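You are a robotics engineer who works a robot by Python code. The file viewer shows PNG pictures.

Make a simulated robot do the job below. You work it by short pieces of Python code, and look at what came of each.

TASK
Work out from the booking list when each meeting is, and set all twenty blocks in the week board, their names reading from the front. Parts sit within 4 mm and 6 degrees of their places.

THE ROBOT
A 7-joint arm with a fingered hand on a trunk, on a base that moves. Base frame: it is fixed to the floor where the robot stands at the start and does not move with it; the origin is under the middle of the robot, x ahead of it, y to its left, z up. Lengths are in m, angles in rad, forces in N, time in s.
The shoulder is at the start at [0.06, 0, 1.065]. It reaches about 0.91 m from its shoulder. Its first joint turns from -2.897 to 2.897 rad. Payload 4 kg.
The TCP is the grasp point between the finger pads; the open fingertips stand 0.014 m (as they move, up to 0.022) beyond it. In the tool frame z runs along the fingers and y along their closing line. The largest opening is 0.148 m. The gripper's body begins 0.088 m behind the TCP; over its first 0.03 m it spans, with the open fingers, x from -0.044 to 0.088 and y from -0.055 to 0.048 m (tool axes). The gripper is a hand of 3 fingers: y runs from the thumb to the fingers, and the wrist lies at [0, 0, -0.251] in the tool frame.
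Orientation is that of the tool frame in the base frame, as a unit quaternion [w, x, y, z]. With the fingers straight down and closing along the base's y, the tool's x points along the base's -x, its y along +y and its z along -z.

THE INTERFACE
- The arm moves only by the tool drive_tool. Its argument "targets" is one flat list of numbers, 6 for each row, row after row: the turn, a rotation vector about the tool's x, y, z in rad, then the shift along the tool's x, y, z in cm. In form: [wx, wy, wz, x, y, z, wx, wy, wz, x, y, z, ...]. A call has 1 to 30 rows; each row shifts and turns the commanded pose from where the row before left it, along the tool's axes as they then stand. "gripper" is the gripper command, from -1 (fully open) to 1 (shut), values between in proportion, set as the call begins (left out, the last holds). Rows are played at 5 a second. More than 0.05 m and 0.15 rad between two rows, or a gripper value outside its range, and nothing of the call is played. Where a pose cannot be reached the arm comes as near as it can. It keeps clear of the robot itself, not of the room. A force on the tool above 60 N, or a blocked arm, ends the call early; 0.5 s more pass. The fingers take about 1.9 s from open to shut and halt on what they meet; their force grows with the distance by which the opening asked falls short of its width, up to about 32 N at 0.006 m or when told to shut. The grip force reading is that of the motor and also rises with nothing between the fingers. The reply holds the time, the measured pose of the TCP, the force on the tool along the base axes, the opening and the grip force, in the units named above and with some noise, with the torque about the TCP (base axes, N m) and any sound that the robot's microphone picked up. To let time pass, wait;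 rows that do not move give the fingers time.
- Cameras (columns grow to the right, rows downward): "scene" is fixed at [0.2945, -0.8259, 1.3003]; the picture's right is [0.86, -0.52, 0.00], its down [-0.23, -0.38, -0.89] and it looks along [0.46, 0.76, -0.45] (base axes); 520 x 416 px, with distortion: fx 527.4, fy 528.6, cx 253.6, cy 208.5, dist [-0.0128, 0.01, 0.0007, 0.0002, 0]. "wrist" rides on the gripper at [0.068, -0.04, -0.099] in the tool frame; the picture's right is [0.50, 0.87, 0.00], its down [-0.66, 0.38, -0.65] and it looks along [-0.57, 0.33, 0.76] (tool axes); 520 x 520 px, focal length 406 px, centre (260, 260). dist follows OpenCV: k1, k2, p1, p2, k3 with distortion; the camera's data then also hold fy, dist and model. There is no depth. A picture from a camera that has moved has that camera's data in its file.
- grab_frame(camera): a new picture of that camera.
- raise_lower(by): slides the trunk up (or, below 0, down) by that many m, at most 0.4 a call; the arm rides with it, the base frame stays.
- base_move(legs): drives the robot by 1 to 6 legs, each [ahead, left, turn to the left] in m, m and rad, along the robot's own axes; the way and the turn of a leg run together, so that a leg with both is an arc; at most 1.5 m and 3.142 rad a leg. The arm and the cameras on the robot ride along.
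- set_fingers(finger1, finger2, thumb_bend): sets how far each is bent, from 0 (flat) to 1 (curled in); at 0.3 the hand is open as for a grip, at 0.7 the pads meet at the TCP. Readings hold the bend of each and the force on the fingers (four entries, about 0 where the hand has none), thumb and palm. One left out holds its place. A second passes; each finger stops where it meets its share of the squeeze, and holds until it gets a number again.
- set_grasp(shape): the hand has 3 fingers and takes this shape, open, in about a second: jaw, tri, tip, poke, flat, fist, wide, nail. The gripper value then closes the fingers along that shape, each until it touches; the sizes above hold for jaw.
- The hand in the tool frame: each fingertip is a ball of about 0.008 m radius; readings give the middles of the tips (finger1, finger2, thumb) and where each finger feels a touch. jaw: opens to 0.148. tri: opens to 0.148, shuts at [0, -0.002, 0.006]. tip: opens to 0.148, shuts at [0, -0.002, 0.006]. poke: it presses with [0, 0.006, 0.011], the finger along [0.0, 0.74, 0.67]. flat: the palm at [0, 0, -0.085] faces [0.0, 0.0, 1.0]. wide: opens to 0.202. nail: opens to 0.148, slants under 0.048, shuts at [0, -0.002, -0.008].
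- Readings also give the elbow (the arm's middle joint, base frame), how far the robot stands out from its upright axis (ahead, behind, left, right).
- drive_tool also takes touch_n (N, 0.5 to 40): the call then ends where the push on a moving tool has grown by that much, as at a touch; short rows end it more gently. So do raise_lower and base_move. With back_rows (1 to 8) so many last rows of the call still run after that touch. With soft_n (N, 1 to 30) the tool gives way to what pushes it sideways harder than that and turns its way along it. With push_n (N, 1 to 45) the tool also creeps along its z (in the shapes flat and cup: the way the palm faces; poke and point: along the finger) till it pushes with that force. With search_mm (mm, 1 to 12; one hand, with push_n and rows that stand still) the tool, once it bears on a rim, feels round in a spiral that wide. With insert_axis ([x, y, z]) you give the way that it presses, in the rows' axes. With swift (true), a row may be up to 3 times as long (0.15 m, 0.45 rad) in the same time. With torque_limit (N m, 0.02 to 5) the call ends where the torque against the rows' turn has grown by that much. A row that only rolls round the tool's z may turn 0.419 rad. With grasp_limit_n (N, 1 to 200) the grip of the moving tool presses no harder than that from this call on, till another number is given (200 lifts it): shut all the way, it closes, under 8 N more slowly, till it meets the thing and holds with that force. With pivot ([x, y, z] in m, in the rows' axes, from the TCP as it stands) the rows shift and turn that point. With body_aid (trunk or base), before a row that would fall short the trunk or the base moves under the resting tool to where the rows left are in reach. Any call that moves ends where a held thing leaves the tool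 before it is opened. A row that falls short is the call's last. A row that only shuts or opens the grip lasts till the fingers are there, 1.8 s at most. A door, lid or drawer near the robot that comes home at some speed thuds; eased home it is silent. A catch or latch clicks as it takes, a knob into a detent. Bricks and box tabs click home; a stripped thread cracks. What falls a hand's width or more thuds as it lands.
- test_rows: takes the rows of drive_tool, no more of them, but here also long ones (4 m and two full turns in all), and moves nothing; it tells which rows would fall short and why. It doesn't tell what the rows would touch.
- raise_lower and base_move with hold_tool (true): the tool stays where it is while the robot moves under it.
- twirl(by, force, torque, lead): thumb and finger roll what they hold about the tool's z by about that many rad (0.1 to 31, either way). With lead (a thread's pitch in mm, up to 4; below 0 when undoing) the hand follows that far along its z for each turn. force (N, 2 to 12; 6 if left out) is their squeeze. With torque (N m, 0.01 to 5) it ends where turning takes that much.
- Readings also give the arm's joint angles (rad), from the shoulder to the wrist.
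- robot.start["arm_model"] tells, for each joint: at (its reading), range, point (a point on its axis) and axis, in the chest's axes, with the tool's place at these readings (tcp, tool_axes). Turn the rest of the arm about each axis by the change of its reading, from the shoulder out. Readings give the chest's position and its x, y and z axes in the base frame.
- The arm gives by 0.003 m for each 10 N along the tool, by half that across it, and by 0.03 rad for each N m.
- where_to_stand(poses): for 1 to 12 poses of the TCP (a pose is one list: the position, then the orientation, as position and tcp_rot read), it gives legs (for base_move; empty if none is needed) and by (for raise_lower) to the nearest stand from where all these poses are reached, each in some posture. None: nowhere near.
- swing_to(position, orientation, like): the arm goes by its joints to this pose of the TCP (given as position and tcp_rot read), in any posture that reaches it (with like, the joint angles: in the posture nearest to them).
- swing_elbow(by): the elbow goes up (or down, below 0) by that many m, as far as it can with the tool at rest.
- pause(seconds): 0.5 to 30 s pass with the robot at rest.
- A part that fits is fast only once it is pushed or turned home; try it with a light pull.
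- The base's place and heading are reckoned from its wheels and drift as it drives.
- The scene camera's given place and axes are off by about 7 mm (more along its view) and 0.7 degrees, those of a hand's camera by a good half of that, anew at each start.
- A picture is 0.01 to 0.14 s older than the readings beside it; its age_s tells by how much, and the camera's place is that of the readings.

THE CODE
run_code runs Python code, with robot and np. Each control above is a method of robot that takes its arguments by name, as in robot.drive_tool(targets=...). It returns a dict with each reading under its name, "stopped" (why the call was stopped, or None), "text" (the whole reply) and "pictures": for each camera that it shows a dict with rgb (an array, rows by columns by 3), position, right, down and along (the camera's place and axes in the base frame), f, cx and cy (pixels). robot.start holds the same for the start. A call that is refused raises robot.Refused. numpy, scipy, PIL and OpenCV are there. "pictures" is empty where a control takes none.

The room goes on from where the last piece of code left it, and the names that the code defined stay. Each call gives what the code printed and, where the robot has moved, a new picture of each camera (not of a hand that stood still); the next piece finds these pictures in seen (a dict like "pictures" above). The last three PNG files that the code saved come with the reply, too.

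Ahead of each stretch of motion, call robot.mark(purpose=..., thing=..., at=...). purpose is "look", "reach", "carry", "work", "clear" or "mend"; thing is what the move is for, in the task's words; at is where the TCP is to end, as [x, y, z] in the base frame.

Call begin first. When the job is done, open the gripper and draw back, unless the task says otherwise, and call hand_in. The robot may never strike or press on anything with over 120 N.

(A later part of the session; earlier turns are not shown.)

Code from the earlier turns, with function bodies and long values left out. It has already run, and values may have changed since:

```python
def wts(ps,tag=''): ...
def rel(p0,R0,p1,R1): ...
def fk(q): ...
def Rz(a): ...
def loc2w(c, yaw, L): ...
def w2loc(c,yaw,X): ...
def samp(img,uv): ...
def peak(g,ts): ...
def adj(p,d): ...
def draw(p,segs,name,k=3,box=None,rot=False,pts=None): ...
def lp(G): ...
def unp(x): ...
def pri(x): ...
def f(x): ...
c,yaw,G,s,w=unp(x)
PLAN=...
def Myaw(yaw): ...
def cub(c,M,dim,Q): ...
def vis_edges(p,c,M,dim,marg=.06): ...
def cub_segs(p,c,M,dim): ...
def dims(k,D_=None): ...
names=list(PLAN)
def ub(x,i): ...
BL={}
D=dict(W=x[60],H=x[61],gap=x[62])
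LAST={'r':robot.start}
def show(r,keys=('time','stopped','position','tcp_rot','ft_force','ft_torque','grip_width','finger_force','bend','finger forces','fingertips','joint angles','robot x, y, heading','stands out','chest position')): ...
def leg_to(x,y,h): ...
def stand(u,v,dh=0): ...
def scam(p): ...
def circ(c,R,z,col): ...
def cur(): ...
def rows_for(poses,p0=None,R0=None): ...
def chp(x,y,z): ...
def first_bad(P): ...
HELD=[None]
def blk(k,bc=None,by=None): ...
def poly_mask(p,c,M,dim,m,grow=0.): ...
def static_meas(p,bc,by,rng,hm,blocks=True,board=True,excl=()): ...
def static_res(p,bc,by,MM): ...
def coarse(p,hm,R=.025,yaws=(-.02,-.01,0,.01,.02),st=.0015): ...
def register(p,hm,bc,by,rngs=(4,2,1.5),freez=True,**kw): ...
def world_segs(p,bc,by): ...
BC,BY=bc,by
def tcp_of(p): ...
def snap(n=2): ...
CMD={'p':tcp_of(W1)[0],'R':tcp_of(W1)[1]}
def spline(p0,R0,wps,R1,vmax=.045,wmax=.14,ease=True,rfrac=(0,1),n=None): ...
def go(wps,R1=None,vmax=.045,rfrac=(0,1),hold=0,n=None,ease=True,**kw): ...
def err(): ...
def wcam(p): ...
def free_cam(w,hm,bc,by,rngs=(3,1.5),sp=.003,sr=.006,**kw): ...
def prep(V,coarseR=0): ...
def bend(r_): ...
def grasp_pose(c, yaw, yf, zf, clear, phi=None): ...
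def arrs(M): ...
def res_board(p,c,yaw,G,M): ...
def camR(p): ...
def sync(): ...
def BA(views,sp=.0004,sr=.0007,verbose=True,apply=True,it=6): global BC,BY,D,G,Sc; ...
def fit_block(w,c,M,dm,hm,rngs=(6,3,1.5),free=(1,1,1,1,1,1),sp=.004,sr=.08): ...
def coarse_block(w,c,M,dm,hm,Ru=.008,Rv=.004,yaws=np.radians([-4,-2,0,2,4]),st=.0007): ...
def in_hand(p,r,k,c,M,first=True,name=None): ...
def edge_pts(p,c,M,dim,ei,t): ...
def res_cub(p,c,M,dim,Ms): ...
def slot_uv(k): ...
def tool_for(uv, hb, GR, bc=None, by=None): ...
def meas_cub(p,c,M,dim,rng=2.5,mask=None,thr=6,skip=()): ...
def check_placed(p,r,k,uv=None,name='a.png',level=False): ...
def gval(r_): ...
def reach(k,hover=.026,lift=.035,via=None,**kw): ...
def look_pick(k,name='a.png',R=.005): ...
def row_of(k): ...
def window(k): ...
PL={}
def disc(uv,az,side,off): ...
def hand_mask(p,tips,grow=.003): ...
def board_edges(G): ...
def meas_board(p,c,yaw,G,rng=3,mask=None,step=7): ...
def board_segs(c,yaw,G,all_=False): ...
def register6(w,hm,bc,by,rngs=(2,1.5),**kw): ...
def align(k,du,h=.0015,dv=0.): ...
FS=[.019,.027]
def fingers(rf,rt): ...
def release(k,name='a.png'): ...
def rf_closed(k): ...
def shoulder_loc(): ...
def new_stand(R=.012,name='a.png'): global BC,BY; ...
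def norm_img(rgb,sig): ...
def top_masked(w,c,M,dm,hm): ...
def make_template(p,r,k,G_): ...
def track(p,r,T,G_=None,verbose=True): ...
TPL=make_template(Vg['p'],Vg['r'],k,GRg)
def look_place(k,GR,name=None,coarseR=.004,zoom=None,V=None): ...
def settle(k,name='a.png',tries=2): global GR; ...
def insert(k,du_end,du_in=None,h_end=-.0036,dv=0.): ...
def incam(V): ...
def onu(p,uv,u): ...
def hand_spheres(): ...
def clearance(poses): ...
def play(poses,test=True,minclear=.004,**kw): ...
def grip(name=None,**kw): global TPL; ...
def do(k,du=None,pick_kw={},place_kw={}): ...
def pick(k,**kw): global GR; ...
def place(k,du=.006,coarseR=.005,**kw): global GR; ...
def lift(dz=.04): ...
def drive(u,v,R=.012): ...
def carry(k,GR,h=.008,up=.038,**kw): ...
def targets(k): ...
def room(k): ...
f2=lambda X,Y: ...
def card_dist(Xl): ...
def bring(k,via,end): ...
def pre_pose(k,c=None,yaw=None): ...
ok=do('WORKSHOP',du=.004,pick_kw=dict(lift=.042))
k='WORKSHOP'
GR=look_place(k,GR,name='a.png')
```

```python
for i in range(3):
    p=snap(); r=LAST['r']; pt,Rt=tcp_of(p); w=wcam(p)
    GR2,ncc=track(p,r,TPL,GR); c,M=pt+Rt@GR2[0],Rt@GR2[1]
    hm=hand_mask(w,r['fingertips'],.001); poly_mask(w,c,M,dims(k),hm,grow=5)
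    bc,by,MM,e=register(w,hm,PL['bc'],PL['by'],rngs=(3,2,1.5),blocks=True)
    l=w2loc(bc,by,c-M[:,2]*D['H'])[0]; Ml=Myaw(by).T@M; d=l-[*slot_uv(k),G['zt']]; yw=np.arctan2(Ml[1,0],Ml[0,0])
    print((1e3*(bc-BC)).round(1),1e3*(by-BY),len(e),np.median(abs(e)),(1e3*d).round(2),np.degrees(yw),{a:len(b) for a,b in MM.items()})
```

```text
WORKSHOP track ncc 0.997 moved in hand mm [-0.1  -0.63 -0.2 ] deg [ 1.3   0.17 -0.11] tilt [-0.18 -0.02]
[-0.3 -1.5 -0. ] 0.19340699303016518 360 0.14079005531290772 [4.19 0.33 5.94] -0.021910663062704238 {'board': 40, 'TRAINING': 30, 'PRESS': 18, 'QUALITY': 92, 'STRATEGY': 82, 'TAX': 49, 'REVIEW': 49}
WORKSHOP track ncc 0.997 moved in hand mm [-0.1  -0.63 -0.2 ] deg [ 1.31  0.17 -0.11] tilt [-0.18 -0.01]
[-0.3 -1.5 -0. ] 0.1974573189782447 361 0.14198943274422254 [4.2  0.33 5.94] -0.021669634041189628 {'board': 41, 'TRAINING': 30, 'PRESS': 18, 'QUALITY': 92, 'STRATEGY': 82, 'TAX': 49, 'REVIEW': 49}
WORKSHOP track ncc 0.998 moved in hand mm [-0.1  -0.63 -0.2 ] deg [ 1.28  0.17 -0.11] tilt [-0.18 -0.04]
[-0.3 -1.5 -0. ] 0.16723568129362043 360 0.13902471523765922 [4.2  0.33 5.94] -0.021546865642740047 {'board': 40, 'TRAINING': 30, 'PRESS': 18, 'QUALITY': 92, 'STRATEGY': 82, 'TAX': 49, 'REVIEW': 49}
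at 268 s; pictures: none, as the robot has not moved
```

```python
def look_place(k,GR,name=None,coarseR=.004,zoom=None,V=None):
    p=snap(); r=LAST['r']
    pt,Rt=tcp_of(p); w=wcam(p)
    GR2,ncc=track(p,r,TPL,GR); c,M=pt+Rt@GR2[0],Rt@GR2[1]
    hm=hand_mask(w,r['fingertips'],.001); poly_mask(w,c,M,dims(k),hm,grow=5)
    bc,by,MM,e=register(w,hm,PL['bc'],PL['by'],rngs=(5,4,2.5,1.5),blocks=True)
    l=w2loc(bc,by,c-M[:,2]*D['H'])[0]; Ml=Myaw(by).T@M; d=l-[*slot_uv(k),G['zt']]; yw=np.arctan2(Ml[1,0],Ml[0,0])
    w6,x6,e6=register6(w,hm,bc,by,blocks=True); Rr=camR(w6)@camR(w).T; c6=w6['position']+Rr@(c-w['position']); M6=Rr@M
    d6=w2loc(bc,by,c6-M6[:,2]*D['H'])[0]-[*slot_uv(k),G['zt']]; Ml6=Myaw(by).T@M6; yw6=np.arctan2(Ml6[1,0],Ml6[0,0])
    print('  board',(1e3*(bc-BC)).round(1),'%.1f'%(1e3*(by-BY)),'n',len(e),'med %.2f'%np.median(abs(e)),'| du,dv,h',(1e3*d).round(2),'yaw %.2f'%np.degrees(yw),'| 6dof',(1e3*d6).round(2),'%.2f'%np.degrees(yw6),'win',np.round(1e3*np.array(window(k)),1),'F',r['ft_force'])
    if name: draw(w,world_segs(w,bc,by)+[(*s,(255,255,0)) for s in cub_segs(w,c,M,dims(k))],name,3,rot=True,pts=[m[2] for m in MM['board']])
    PL.update(GR=GR2,bc=bc,by=by,d=d,yaw=yw,tilt=Ml[2,:2],d6=d6,good=ncc>.95 and np.median(abs(e))<.3 and len(e)>200 and np.abs(d-d6).max()<.0008); return GR2
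PL['bc'],PL['by']=bc,by
GR=look_place(k,GR)
print(PL['good'])
if PL['good']:
    robot.mark(purpose='carry',thing='WORKSHOP block',at=tool_for(slot_uv(k),-.0033,PL['GR'],PL['bc'],PL['by'])[0].tolist())
    print(settle(k,name='a.png'))
```

```text
WORKSHOP track ncc 0.998 moved in hand mm [-0.1  -0.63 -0.21] deg [ 1.28  0.17 -0.11] tilt [-0.18 -0.04]
  board [-0.3 -1.5 -0. ] 0.2 n 360 med 0.14 | du,dv,h [4.2  0.33 5.94] yaw -0.02 | 6dof [4.21 0.43 5.8 ] -0.00 win [-2.2  0.5] F [-0.4, 0.5, -1.1]
True
WORKSHOP track ncc 0.997 moved in hand mm [-0.1  -0.63 -0.2 ] deg [ 1.32  0.17 -0.11] tilt [-0.1   0.02]
  board [ 0.6 -0.5  0.3] 1.1 n 309 med 0.12 | du,dv,h [-1.98 -0.54  1.44] yaw -0.15 | 6dof [-1.9  -0.46  1.4 ] -0.11 win [-2.2  0.5] F [0.3, -0.1, -0.7]
  time 270.8
  finger forces [3.0, 2.8, 0.1, 0.0, 5.7, 0.0]
WORKSHOP track ncc 0.997 moved in hand mm [-0.11 -0.61  0.  ] deg [ 1.73 -0.13 -0.01] tilt [0.41 0.79]
  board [-0.  -0.9  0.6] 1.5 n 296 med 0.16 | du,dv,h [-0.22  0.43 -3.46] yaw 0.06 | 6dof [ 0.22  0.89 -3.92] 0.11 win [-2.2  0.5] F [0.4, -0.3, -0.6]
  time 271.9
  ft_force [1.3, -0.5, 0.7]
  finger forces [0.0, 0.0, 0.1, 0.0, 0.1, 0.1]
Traceback (most recent call last):
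  File "code33", line 15, in check_placed
    bc,by,MM,e=register(w,hm,bc,by,rngs=(4,2.5,1.5),blocks=False)
               ~~~~~~~~^^^^^^^^^^^^^^^^^^^^^^^^^^^^^^^^^^^^^^^^^^
  File "code15", line 78, in register
    x=least_squares(lambda x:np.r_[static_res(p,x[:3],x[3],MM)/.3,(x[2]-x0[2])/(.002 if freez else 1e-6)],x,x_scale=.01,loss='cauchy').x
      ~~~~~~~~~~~~~^^^^^^^^^^^^^^^^^^^^^^^^^^^^^^^^^^^^^^^^^^^^^^^^^^^^^^^^^^^^^^^^^^^^^^^^^^^^^^^^^^^^^^^^^^^^^^^^^^^^^^^^^^^^^^^^^^^
  File "code15", line 78, in <lambda>
    x=least_squares(lambda x:np.r_[static_res(p,x[:3],x[3],MM)/.3,(x[2]-x0[2])/(.002 if freez else 1e-6)],x,x_scale=.01,loss='cauchy').x
                                   ~~~~~~~~~~^^^^^^^^^^^^^^^^^
  File "code15", line 54, in static_res
    return np.concatenate([res_board(p,bc,by,G,m) if k=='board' else res_cub(p,*blk(k,bc,by),m) for k,m in MM.items()])
           ~~~~~~~~~~~~~~^^^^^^^^^^^^^^^^^^^^^^^^^^^^^^^^^^^^^^^^^^^^^^^^^^^^^^^^^^^^^^^^^^^^^^^^^^^^^^^^^^^^^^^^^^^^^^
ValueError: need at least one array to concatenate
at 272 s; pictures: scene, wrist
```

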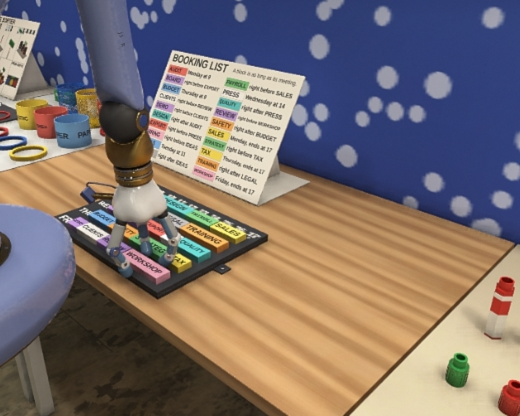

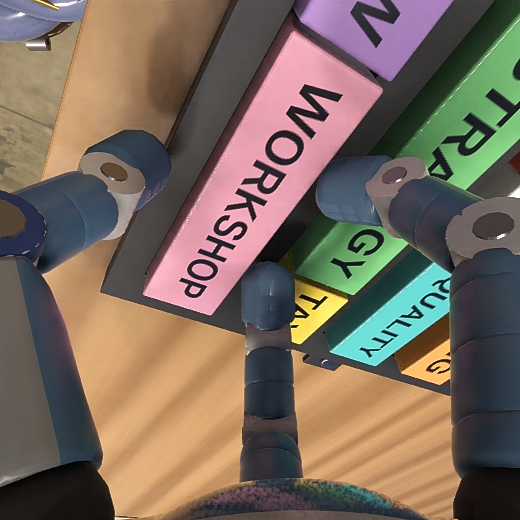

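```python
p=snap(); r=LAST['r']; w=wcam(p); hm=hand_mask(w,r['fingertips'],.001)
bc,by,MM,e=register(w,hm,PL['bc'],PL['by'],rngs=(4,2.5,1.5),blocks=True,excl=(k,))
print((1e3*(bc-BC)).round(1),1e3*(by-BY),len(e),np.median(abs(e)),{a:len(b) for a,b in MM.items()})
hm=hand_mask(w,r['fingertips'],.0005); c,M,dm=blk(k,bc,by)
poly_mask(w,*blk('REVIEW',bc,by),hm,grow=2)
for fr in ((1,1,1,1,1,1),(1,1,0,0,0,1)):
    c2,M2,x,mm,e=fit_block(w,c,M,dm,hm,(4,2.5,1.5),free=fr,sp=.001,sr=.01)
    l=w2loc(bc,by,c2)[0]; Ml=Myaw(by).T@M2; yw=np.arctan2(Ml[1,0],Ml[0,0])
    print(k,'placed: du,dv,dz mm',(1e3*(l-[*slot_uv(k),G['zf']+D['H']])).round(2),'yaw %.2f'%np.degrees(yw),'tilt',np.degrees(Ml[2,:2]).round(2),'n',len(e),'med %.2f'%np.median(abs(e)))
BL[k]=np.r_[l[:2],yw]
draw(w,world_segs(w,bc,by),'a.png',3,rot=True,pts=[m[2] for m in mm])
print(r['position'],r['tcp_rot'],r['fingertips'],r['joint angles'] if 'joint angles' in r else r.keys())
print(BC,BY,G)
```

```text
[-0.4 -0.7  0.7] 0.9272079032902614 383 0.16234198640624917 {'board': 47, 'TRAINING': 36, 'EXPORT': 2, 'PRESS': 1, 'QUALITY': 107, 'STRATEGY': 74, 'TAX': 49, 'REVIEW': 67}
WORKSHOP placed: du,dv,dz mm [-0.11 -0.69  0.06] yaw 0.15 tilt [-0.21  0.3 ] n 191 med 0.09
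WORKSHOP placed: du,dv,dz mm [-0.13 -0.64 -0.  ] yaw 0.05 tilt [-0.  0.] n 190 med 0.13
[0.5419, -0.0525, 0.8144] [0.026, 0.603, 0.797, 0.028] [[0.0218, 0.013, 0.0056], [-0.0219, 0.0127, 0.0062], [0.0006, -0.0438, 0.0061]] [-0.103, 0.606, -0.01, 2.423, -0.204, 0.04, 0.286]
[0.5976 0.0583 0.7805] 0.26679964243557575 {'hp': np.float64(0.03600063460007475), 'rp': np.float64(0.04608765676571566), 'sl': np.float64(0.1441187410963196), 'sw': np.float64(0.015543235479292377), 'zt': np.float64(0.013923992308976736), 'zf': np.float64(0.007738072470184638), 'u0': np.float64(-0.2073362166385124), 'u1': np.float64(0.1634148559093027), 'v0': np.float64(-0.12115712297155122), 'v1': np.float64(0.1491926834317719)}
at 272 s; pictures: a.png
```

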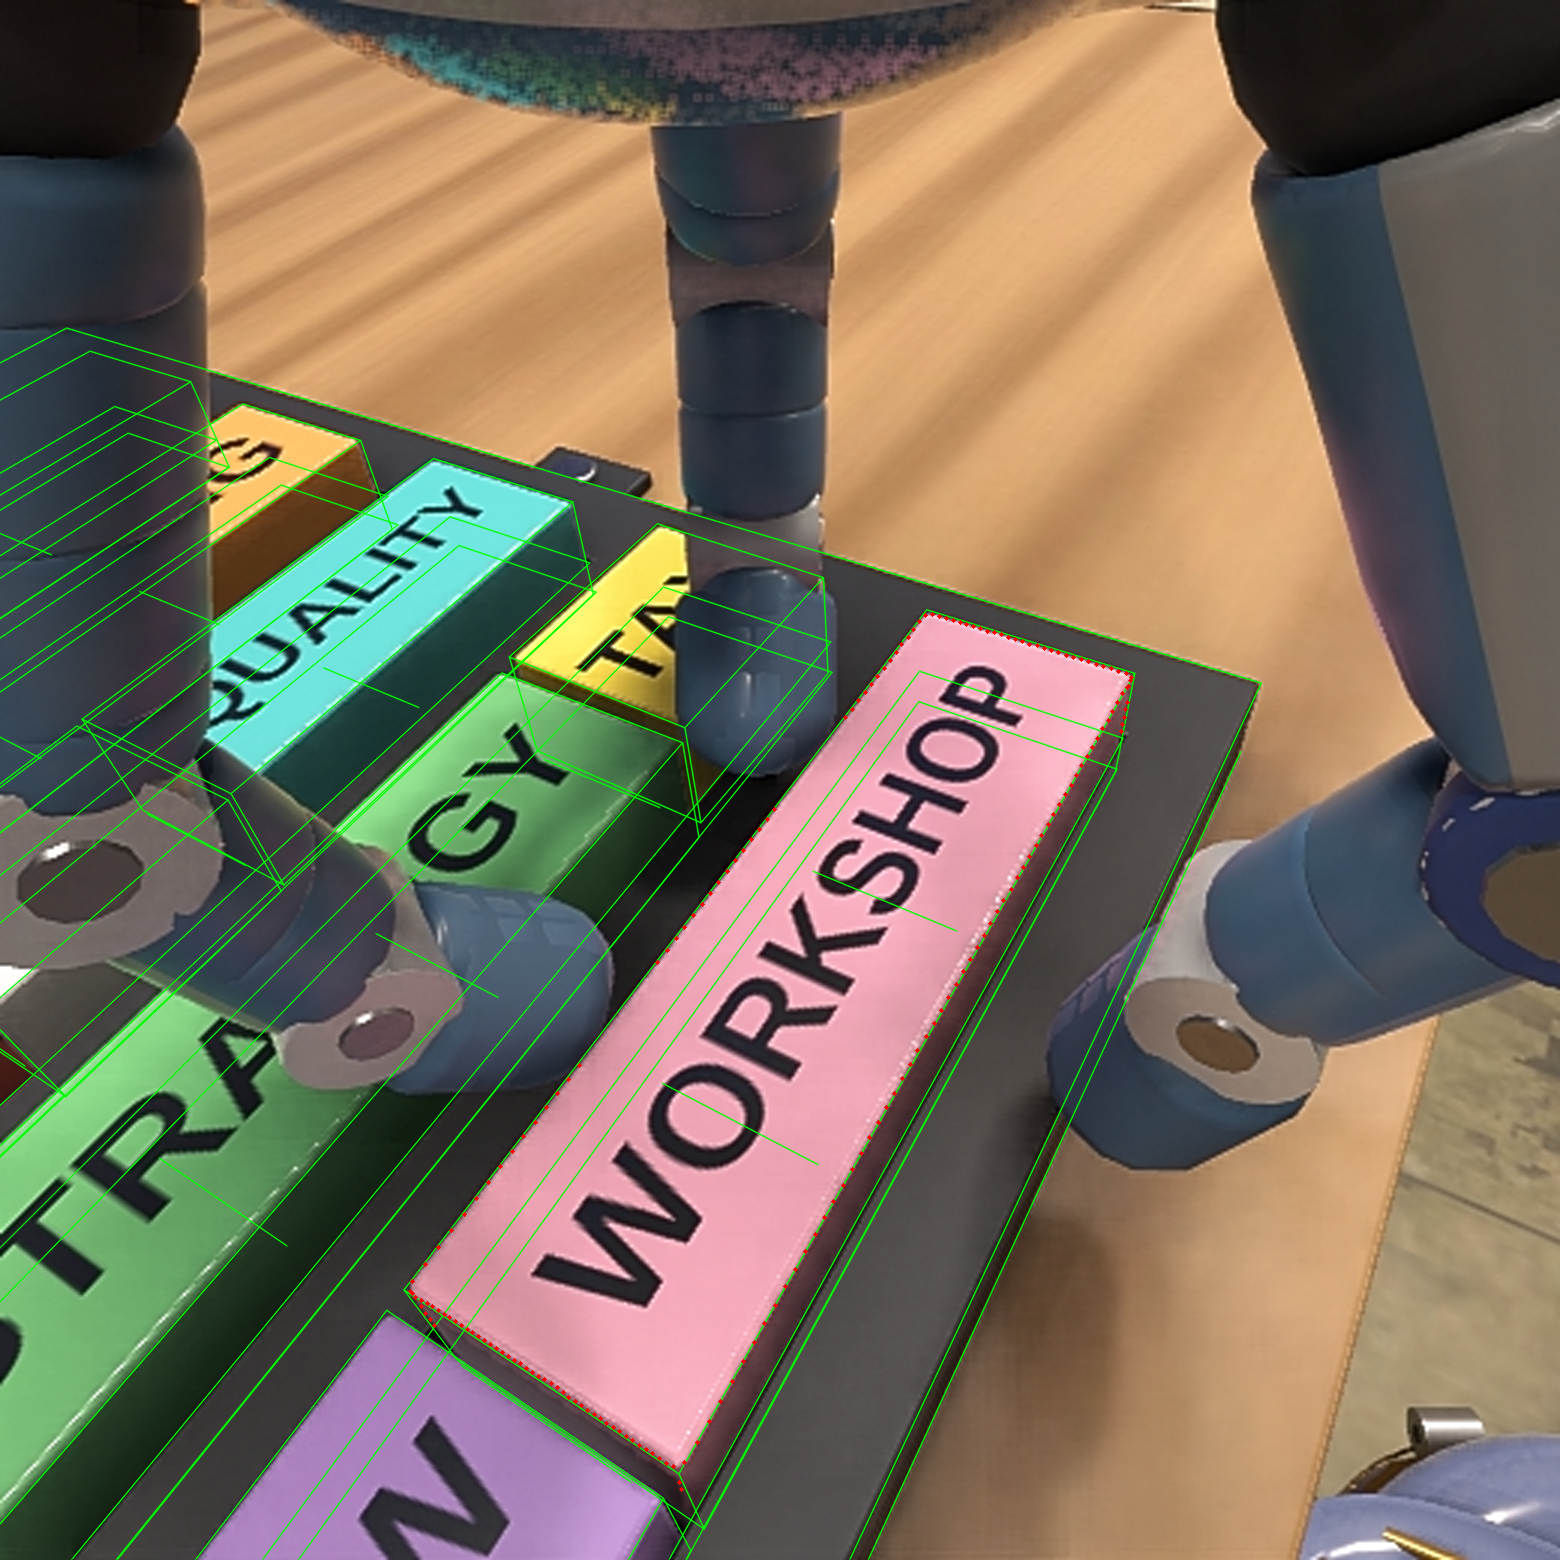

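```python
sync()
pt,Rt=tcp_of(p); off=w['position']-pt
print(w2loc(BC,BY,pt), off, w['along'], Myaw(BY).T@w['along'])
def prj(cam,P):
    d=np.atleast_2d(P)-cam['position']; z=d@cam['along']; return np.c_[cam['cx']+cam['f']*(d@cam['right'])/z, cam['cy']+cam['f']*(d@cam['down'])/z]
cor=[BC+Myaw(BY)@np.array([u,v,.03]) for u,v in ((-.145,-.11),(.145,-.11),(.145,.11),(-.145,.11))]
for loc in ((-.05,-.09,.2),(-.1,-.09,.2),(-.1,-.05,.22),(-.05,-.05,.25),(0,-.09,.25),(0,-.05,.22),(0.,-.09,.2),(.05,-.09,.25)):
    q=BC+Myaw(BY)@np.array(loc); cam=dict(w); cam['position']=q+off
    print(loc,prj(cam,cor).round().tolist())
```

```text
[[ 0.0908 -0.083   0.0339]] [-0.0683  0.053   0.102 ] [ 0.5266 -0.4433 -0.7254] [ 0.5664  0.3911 -0.7254]
(-0.05, -0.09, 0.2) [[308.0, -141.0], [119.0, 255.0], [318.0, 322.0], [566.0, 87.0]]
(-0.1, -0.09, 0.2) [[255.0, -31.0], [103.0, 289.0], [293.0, 347.0], [504.0, 146.0]]
(-0.1, -0.05, 0.22) [[190.0, -82.0], [65.0, 261.0], [263.0, 324.0], [458.0, 110.0]]
(-0.05, -0.05, 0.25) [[232.0, -192.0], [86.0, 204.0], [283.0, 278.0], [494.0, 35.0]]
(0, -0.09, 0.25) [[350.0, -258.0], [147.0, 181.0], [337.0, 262.0], [589.0, -1.0]]
(0, -0.05, 0.22) [[291.0, -358.0], [94.0, 181.0], [313.0, 269.0], [585.0, -29.0]]
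(0.0, -0.09, 0.2) [[378.0, -288.0], [138.0, 215.0], [347.0, 295.0], [641.0, 16.0]]
(0.05, -0.09, 0.25) [[424.0, -418.0], [168.0, 136.0], [367.0, 231.0], [664.0, -80.0]]
at 272 s; pictures: none, as the robot has not moved
```

```python
q=BC+Myaw(BY)@np.array([-.15,-.08,.21])
robot.mark(purpose='clear',thing='week board',at=q.tolist())
r=lift(.045); show(r,('time','ft_force','finger forces','position'))
if not r['stopped']:
    p0=CMD['p']
    r=go([p0+(q-p0)*[.25,.25,.55],q],gripper=-1); show(r,('time','ft_force','finger forces','position','opening'))
```

```text
time 273.5
  ft_force [-0.6, -0.2, 0.5]
  finger forces [0.0, 0.1, 0.0, 0.0, 0.1, 0.1]
  position [0.5416, -0.0521, 0.8591]
  time 275.9
  ft_force [-0.2, 0.6, -0.2]
  finger forces [0.0, 0.0, 0.0, 0.0, 0.1, 0.0]
  position [0.4829, 0.181, 0.9907]
at 276 s; pictures: scene, wrist
```

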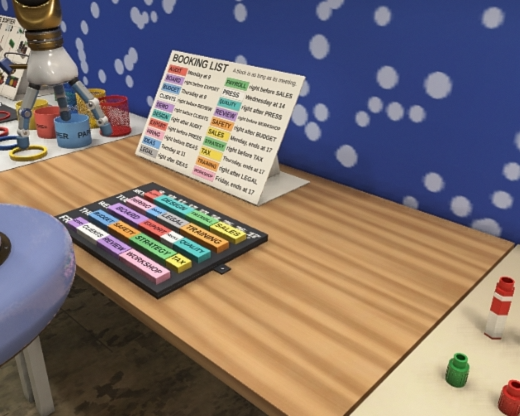

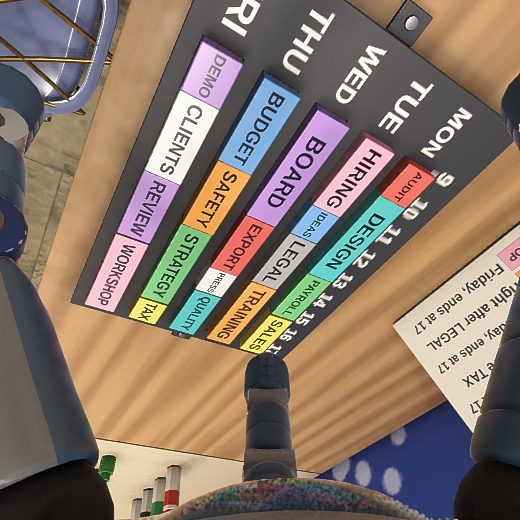

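```python
import cv2
from PIL import Image
p=snap(); r=LAST['r']; w=wcam(p); hm=hand_mask(w,r['fingertips'],.001)
bc,by,MM,e=register(w,hm,BC,BY,rngs=(5,4,2.5,1.5),blocks=True)
w6,x6,e6=register6(w,hm,bc,by,blocks=True)
print((1e3*(bc-BC)).round(1),1e3*(by-BY),len(e),np.median(abs(e)),np.median(abs(e6)))
MM=static_meas(w6,bc,by,2.5,hm)
for j in sorted(names,key=lambda j:PLAN[j][:2]):
    m=hm.copy(); c,M,dm=blk(j,bc,by); dj=np.linalg.norm(c-w6['position'])
    for i in names:
        if i!=j and np.linalg.norm(blk(i,bc,by)[0]-w6['position'])<dj: poly_mask(w6,*blk(i,bc,by),m,grow=1)
    try:
        c2,M2,x,mm,e=fit_block(w6,c,M,dm,m,(2.5,1.5),free=(1,1,0,0,0,1),sp=.002,sr=.02)
        l=w2loc(bc,by,c2)[0]; Ml=Myaw(by).T@M2
        print('%-9s'%j,PLAN[j],'now',(1e3*(l[:2]-slot_uv(j))).round(1),'%.1f'%np.degrees(np.arctan2(Ml[1,0],Ml[0,0])),'before',(1e3*(BL[j][:2]-slot_uv(j))).round(1),'n',len(e))
    except Exception as ex: print(j,ex)
# rectified view at block-top height
S=3000; us=np.arange(-.22,.18,1/S); vs=np.arange(.16,-.13,-1/S); U,V=np.meshgrid(us,vs)
X=loc2w(bc,by,np.c_[U.ravel(),V.ravel(),np.full(U.size,G['zf']+D['H'])]); px=prj(w6,X).astype(np.float32)
im=cv2.remap(w['rgb'],px[:,0].reshape(U.shape),px[:,1].reshape(U.shape),cv2.INTER_CUBIC); Image.fromarray(im).save('a.png')
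ims=[robot.grab_frame(camera='scene')['pictures']['scene']['rgb'].astype(float) for i in range(8)]
s=np.mean(ims,0).astype(np.uint8); Image.fromarray(cv2.resize(s[40:215,130:315],None,fx=7,fy=7,interpolation=cv2.INTER_LANCZOS4)).save('b.png')
s0=robot.start['pictures']['scene']['rgb']; Image.fromarray(cv2.resize(np.hstack([s0,s]),None,fx=1.7,fy=1.7,interpolation=cv2.INTER_CUBIC)).save('c.png')
```

```text
[-0.6 -0.8 -0.2] 0.1760010137543122 1396 0.19230971847124706 0.2007503749764033
AUDIT     (0, 9, 1) now [ 0.3 -0. ] 0.2 before [ 0.1 -0.5] n 61
DESIGN    (0, 10, 3) now [-1.2 -0.4] -0.3 before [-0.5 -0.6] n 94
PAYROLL   (0, 13, 2) now [ 1.5 -1.1] 0.1 before [-1.3 -0.6] n 52
SALES     (0, 15, 2) now [ 0.4 -1.1] 0.1 before [ 0.5 -0.7] n 36
HIRING    (1, 9, 2) now [-0.3 -0.6] -0.0 before [-0.5 -0.5] n 98
IDEAS     (1, 11, 1) now [-1.1 -0.8] 0.2 before [-0.6 -0.5] n 39
LEGAL     (1, 12, 2) now [-1.4 -0.6] 0.0 before [-1.3 -0.3] n 59
TRAINING  (1, 14, 3) now [-1.  -0.1] 0.0 before [-1.1 -0.6] n 69
BOARD     (2, 9, 3) now [ 0.2 -0.7] 0.1 before [-0.2 -0.4] n 131
EXPORT    (2, 12, 2) now [ 0.8 -0.5] -0.2 before [ 0.1 -0.5] n 61
PRESS     (2, 14, 1) now [-0.7 -0.8] 0.5 before [-0.6 -0.7] n 32
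QUALITY   (2, 15, 2) now [-0.1 -0.5] -0.1 before [-0.2 -0.3] n 47
BUDGET    (3, 9, 2) now [-0.2 -0.3] 0.1 before [-0.2 -0.5] n 107
SAFETY    (3, 11, 2) now [-1.   0.1] 0.1 before [-0.7 -0.6] n 69
STRATEGY  (3, 13, 3) now [ 1.3 -0.2] 0.2 before [-1.8 -0.7] n 78
TAX       (3, 16, 1) now [ 0.5 -0.2] -0.8 before [0.3 0.2] n 28
DEMO      (4, 9, 1) now [ 0.5 -0.8] 0.6 before [ 0.6 -0.6] n 83
CLIENTS   (4, 10, 2) now [-0.8 -0.7] 0.2 before [-0.6 -0.7] n 85
REVIEW    (4, 12, 2) now [ 1.1 -0.8] 0.1 before [-1.5 -0.7] n 66
WORKSHOP  (4, 14, 3) now [-0.  -0.8] 0.1 before [-0.1 -0.6] n 71
at 276 s; pictures: a.png, b.png, c.png
```

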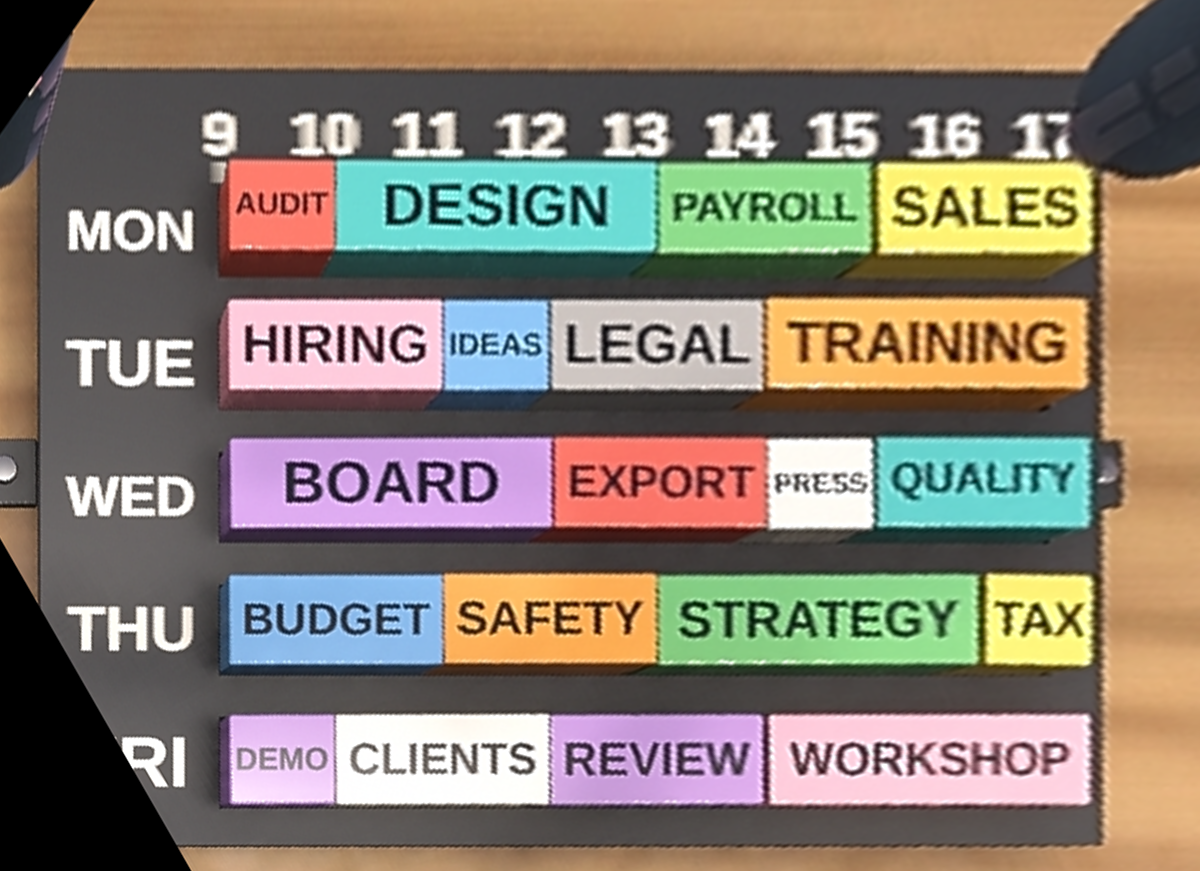

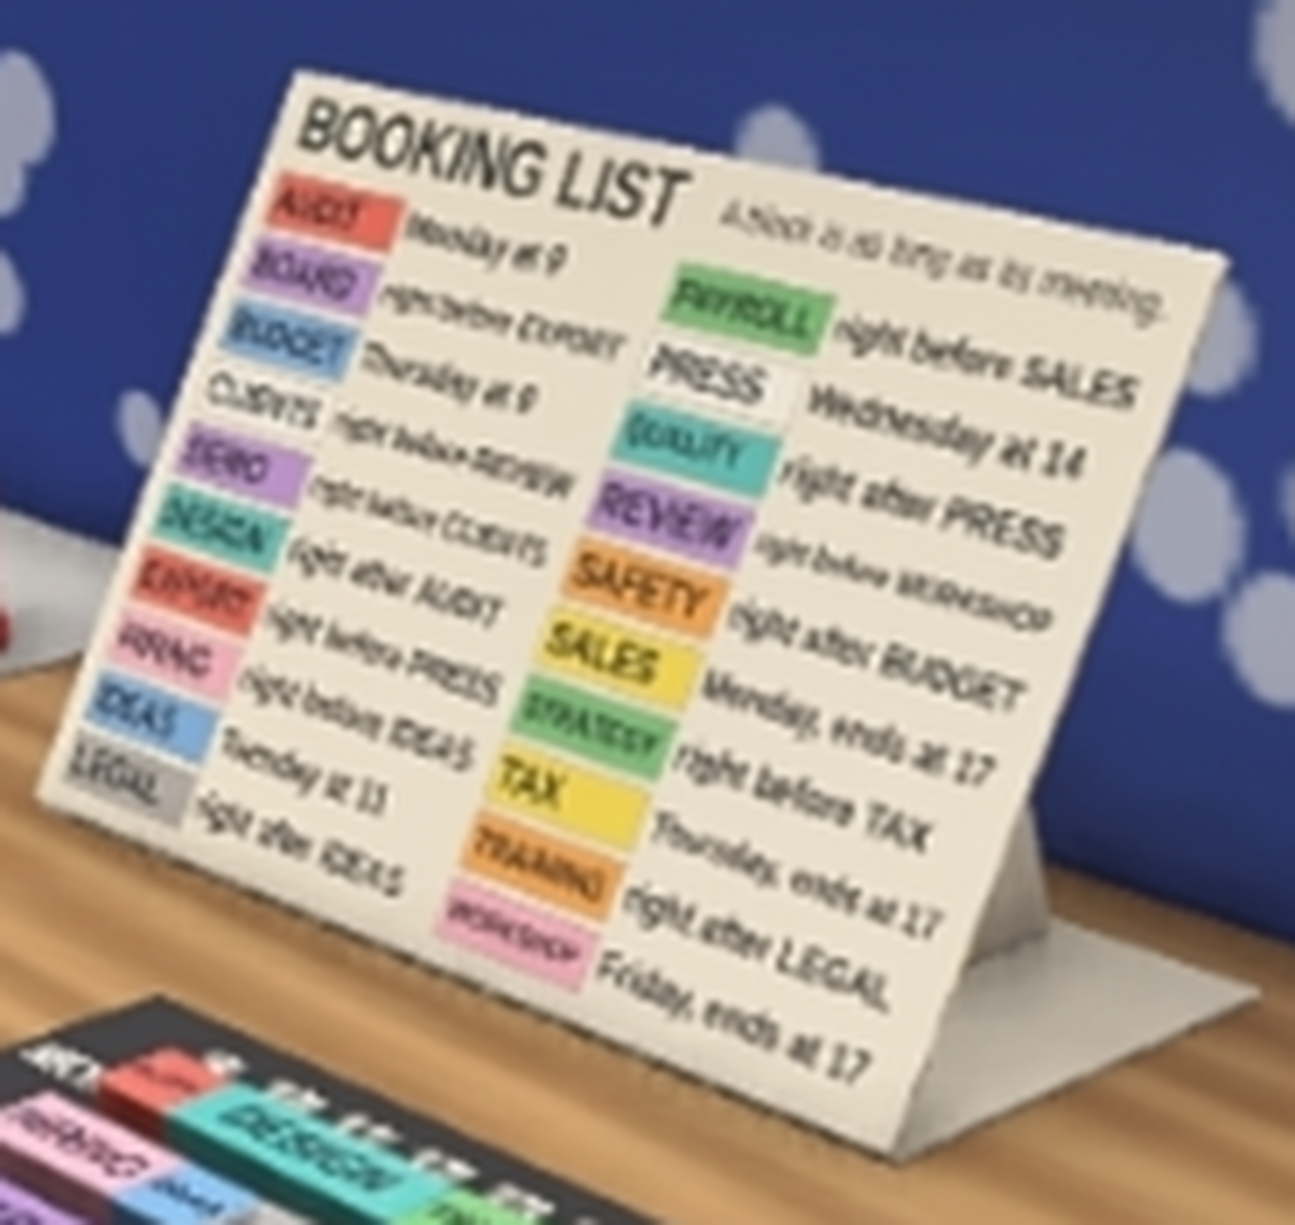

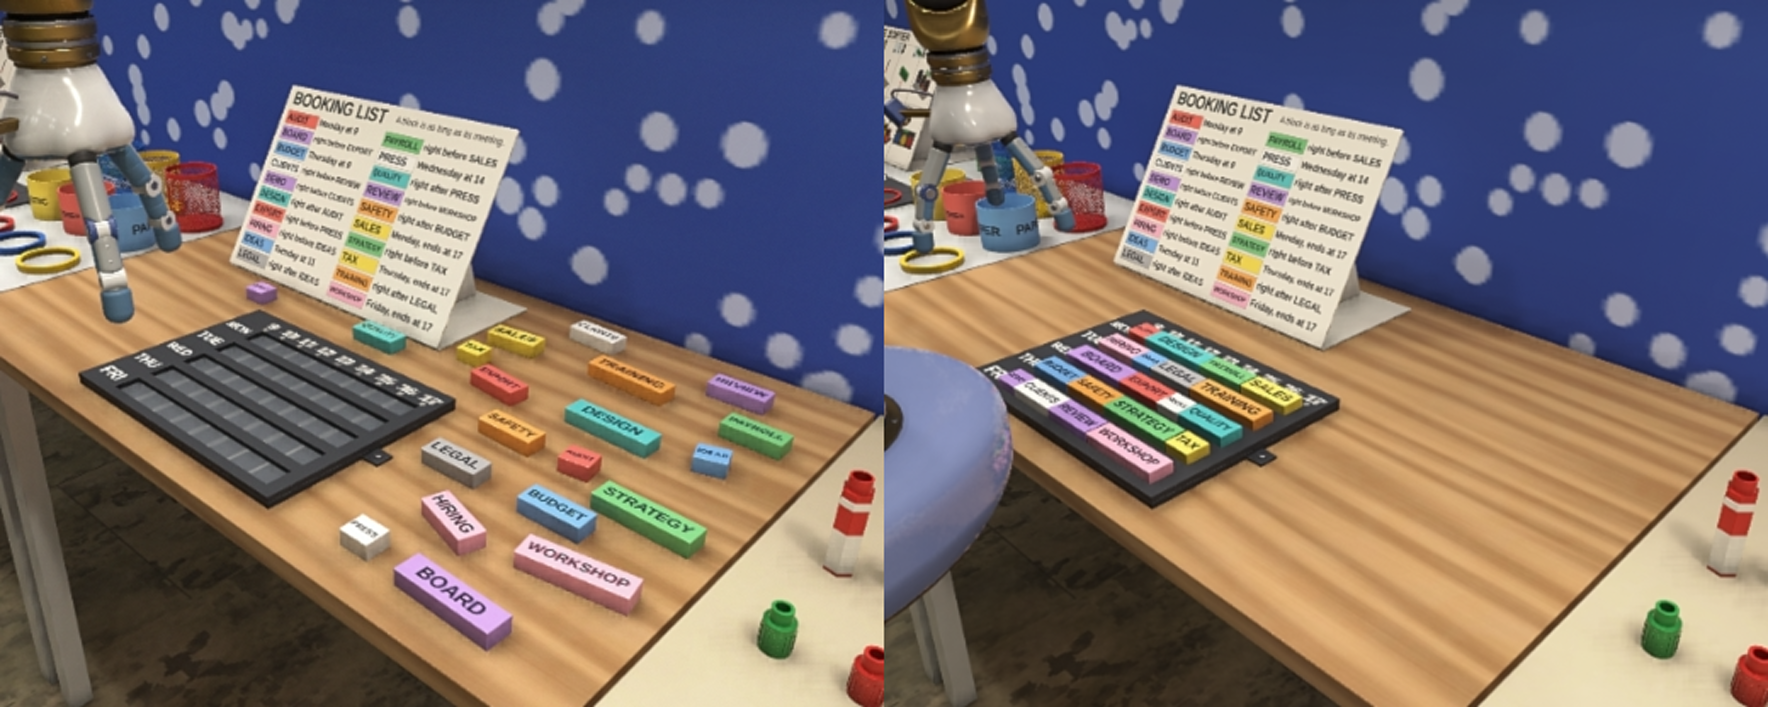

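Request:
hand_in()

```text
Handed in.
```

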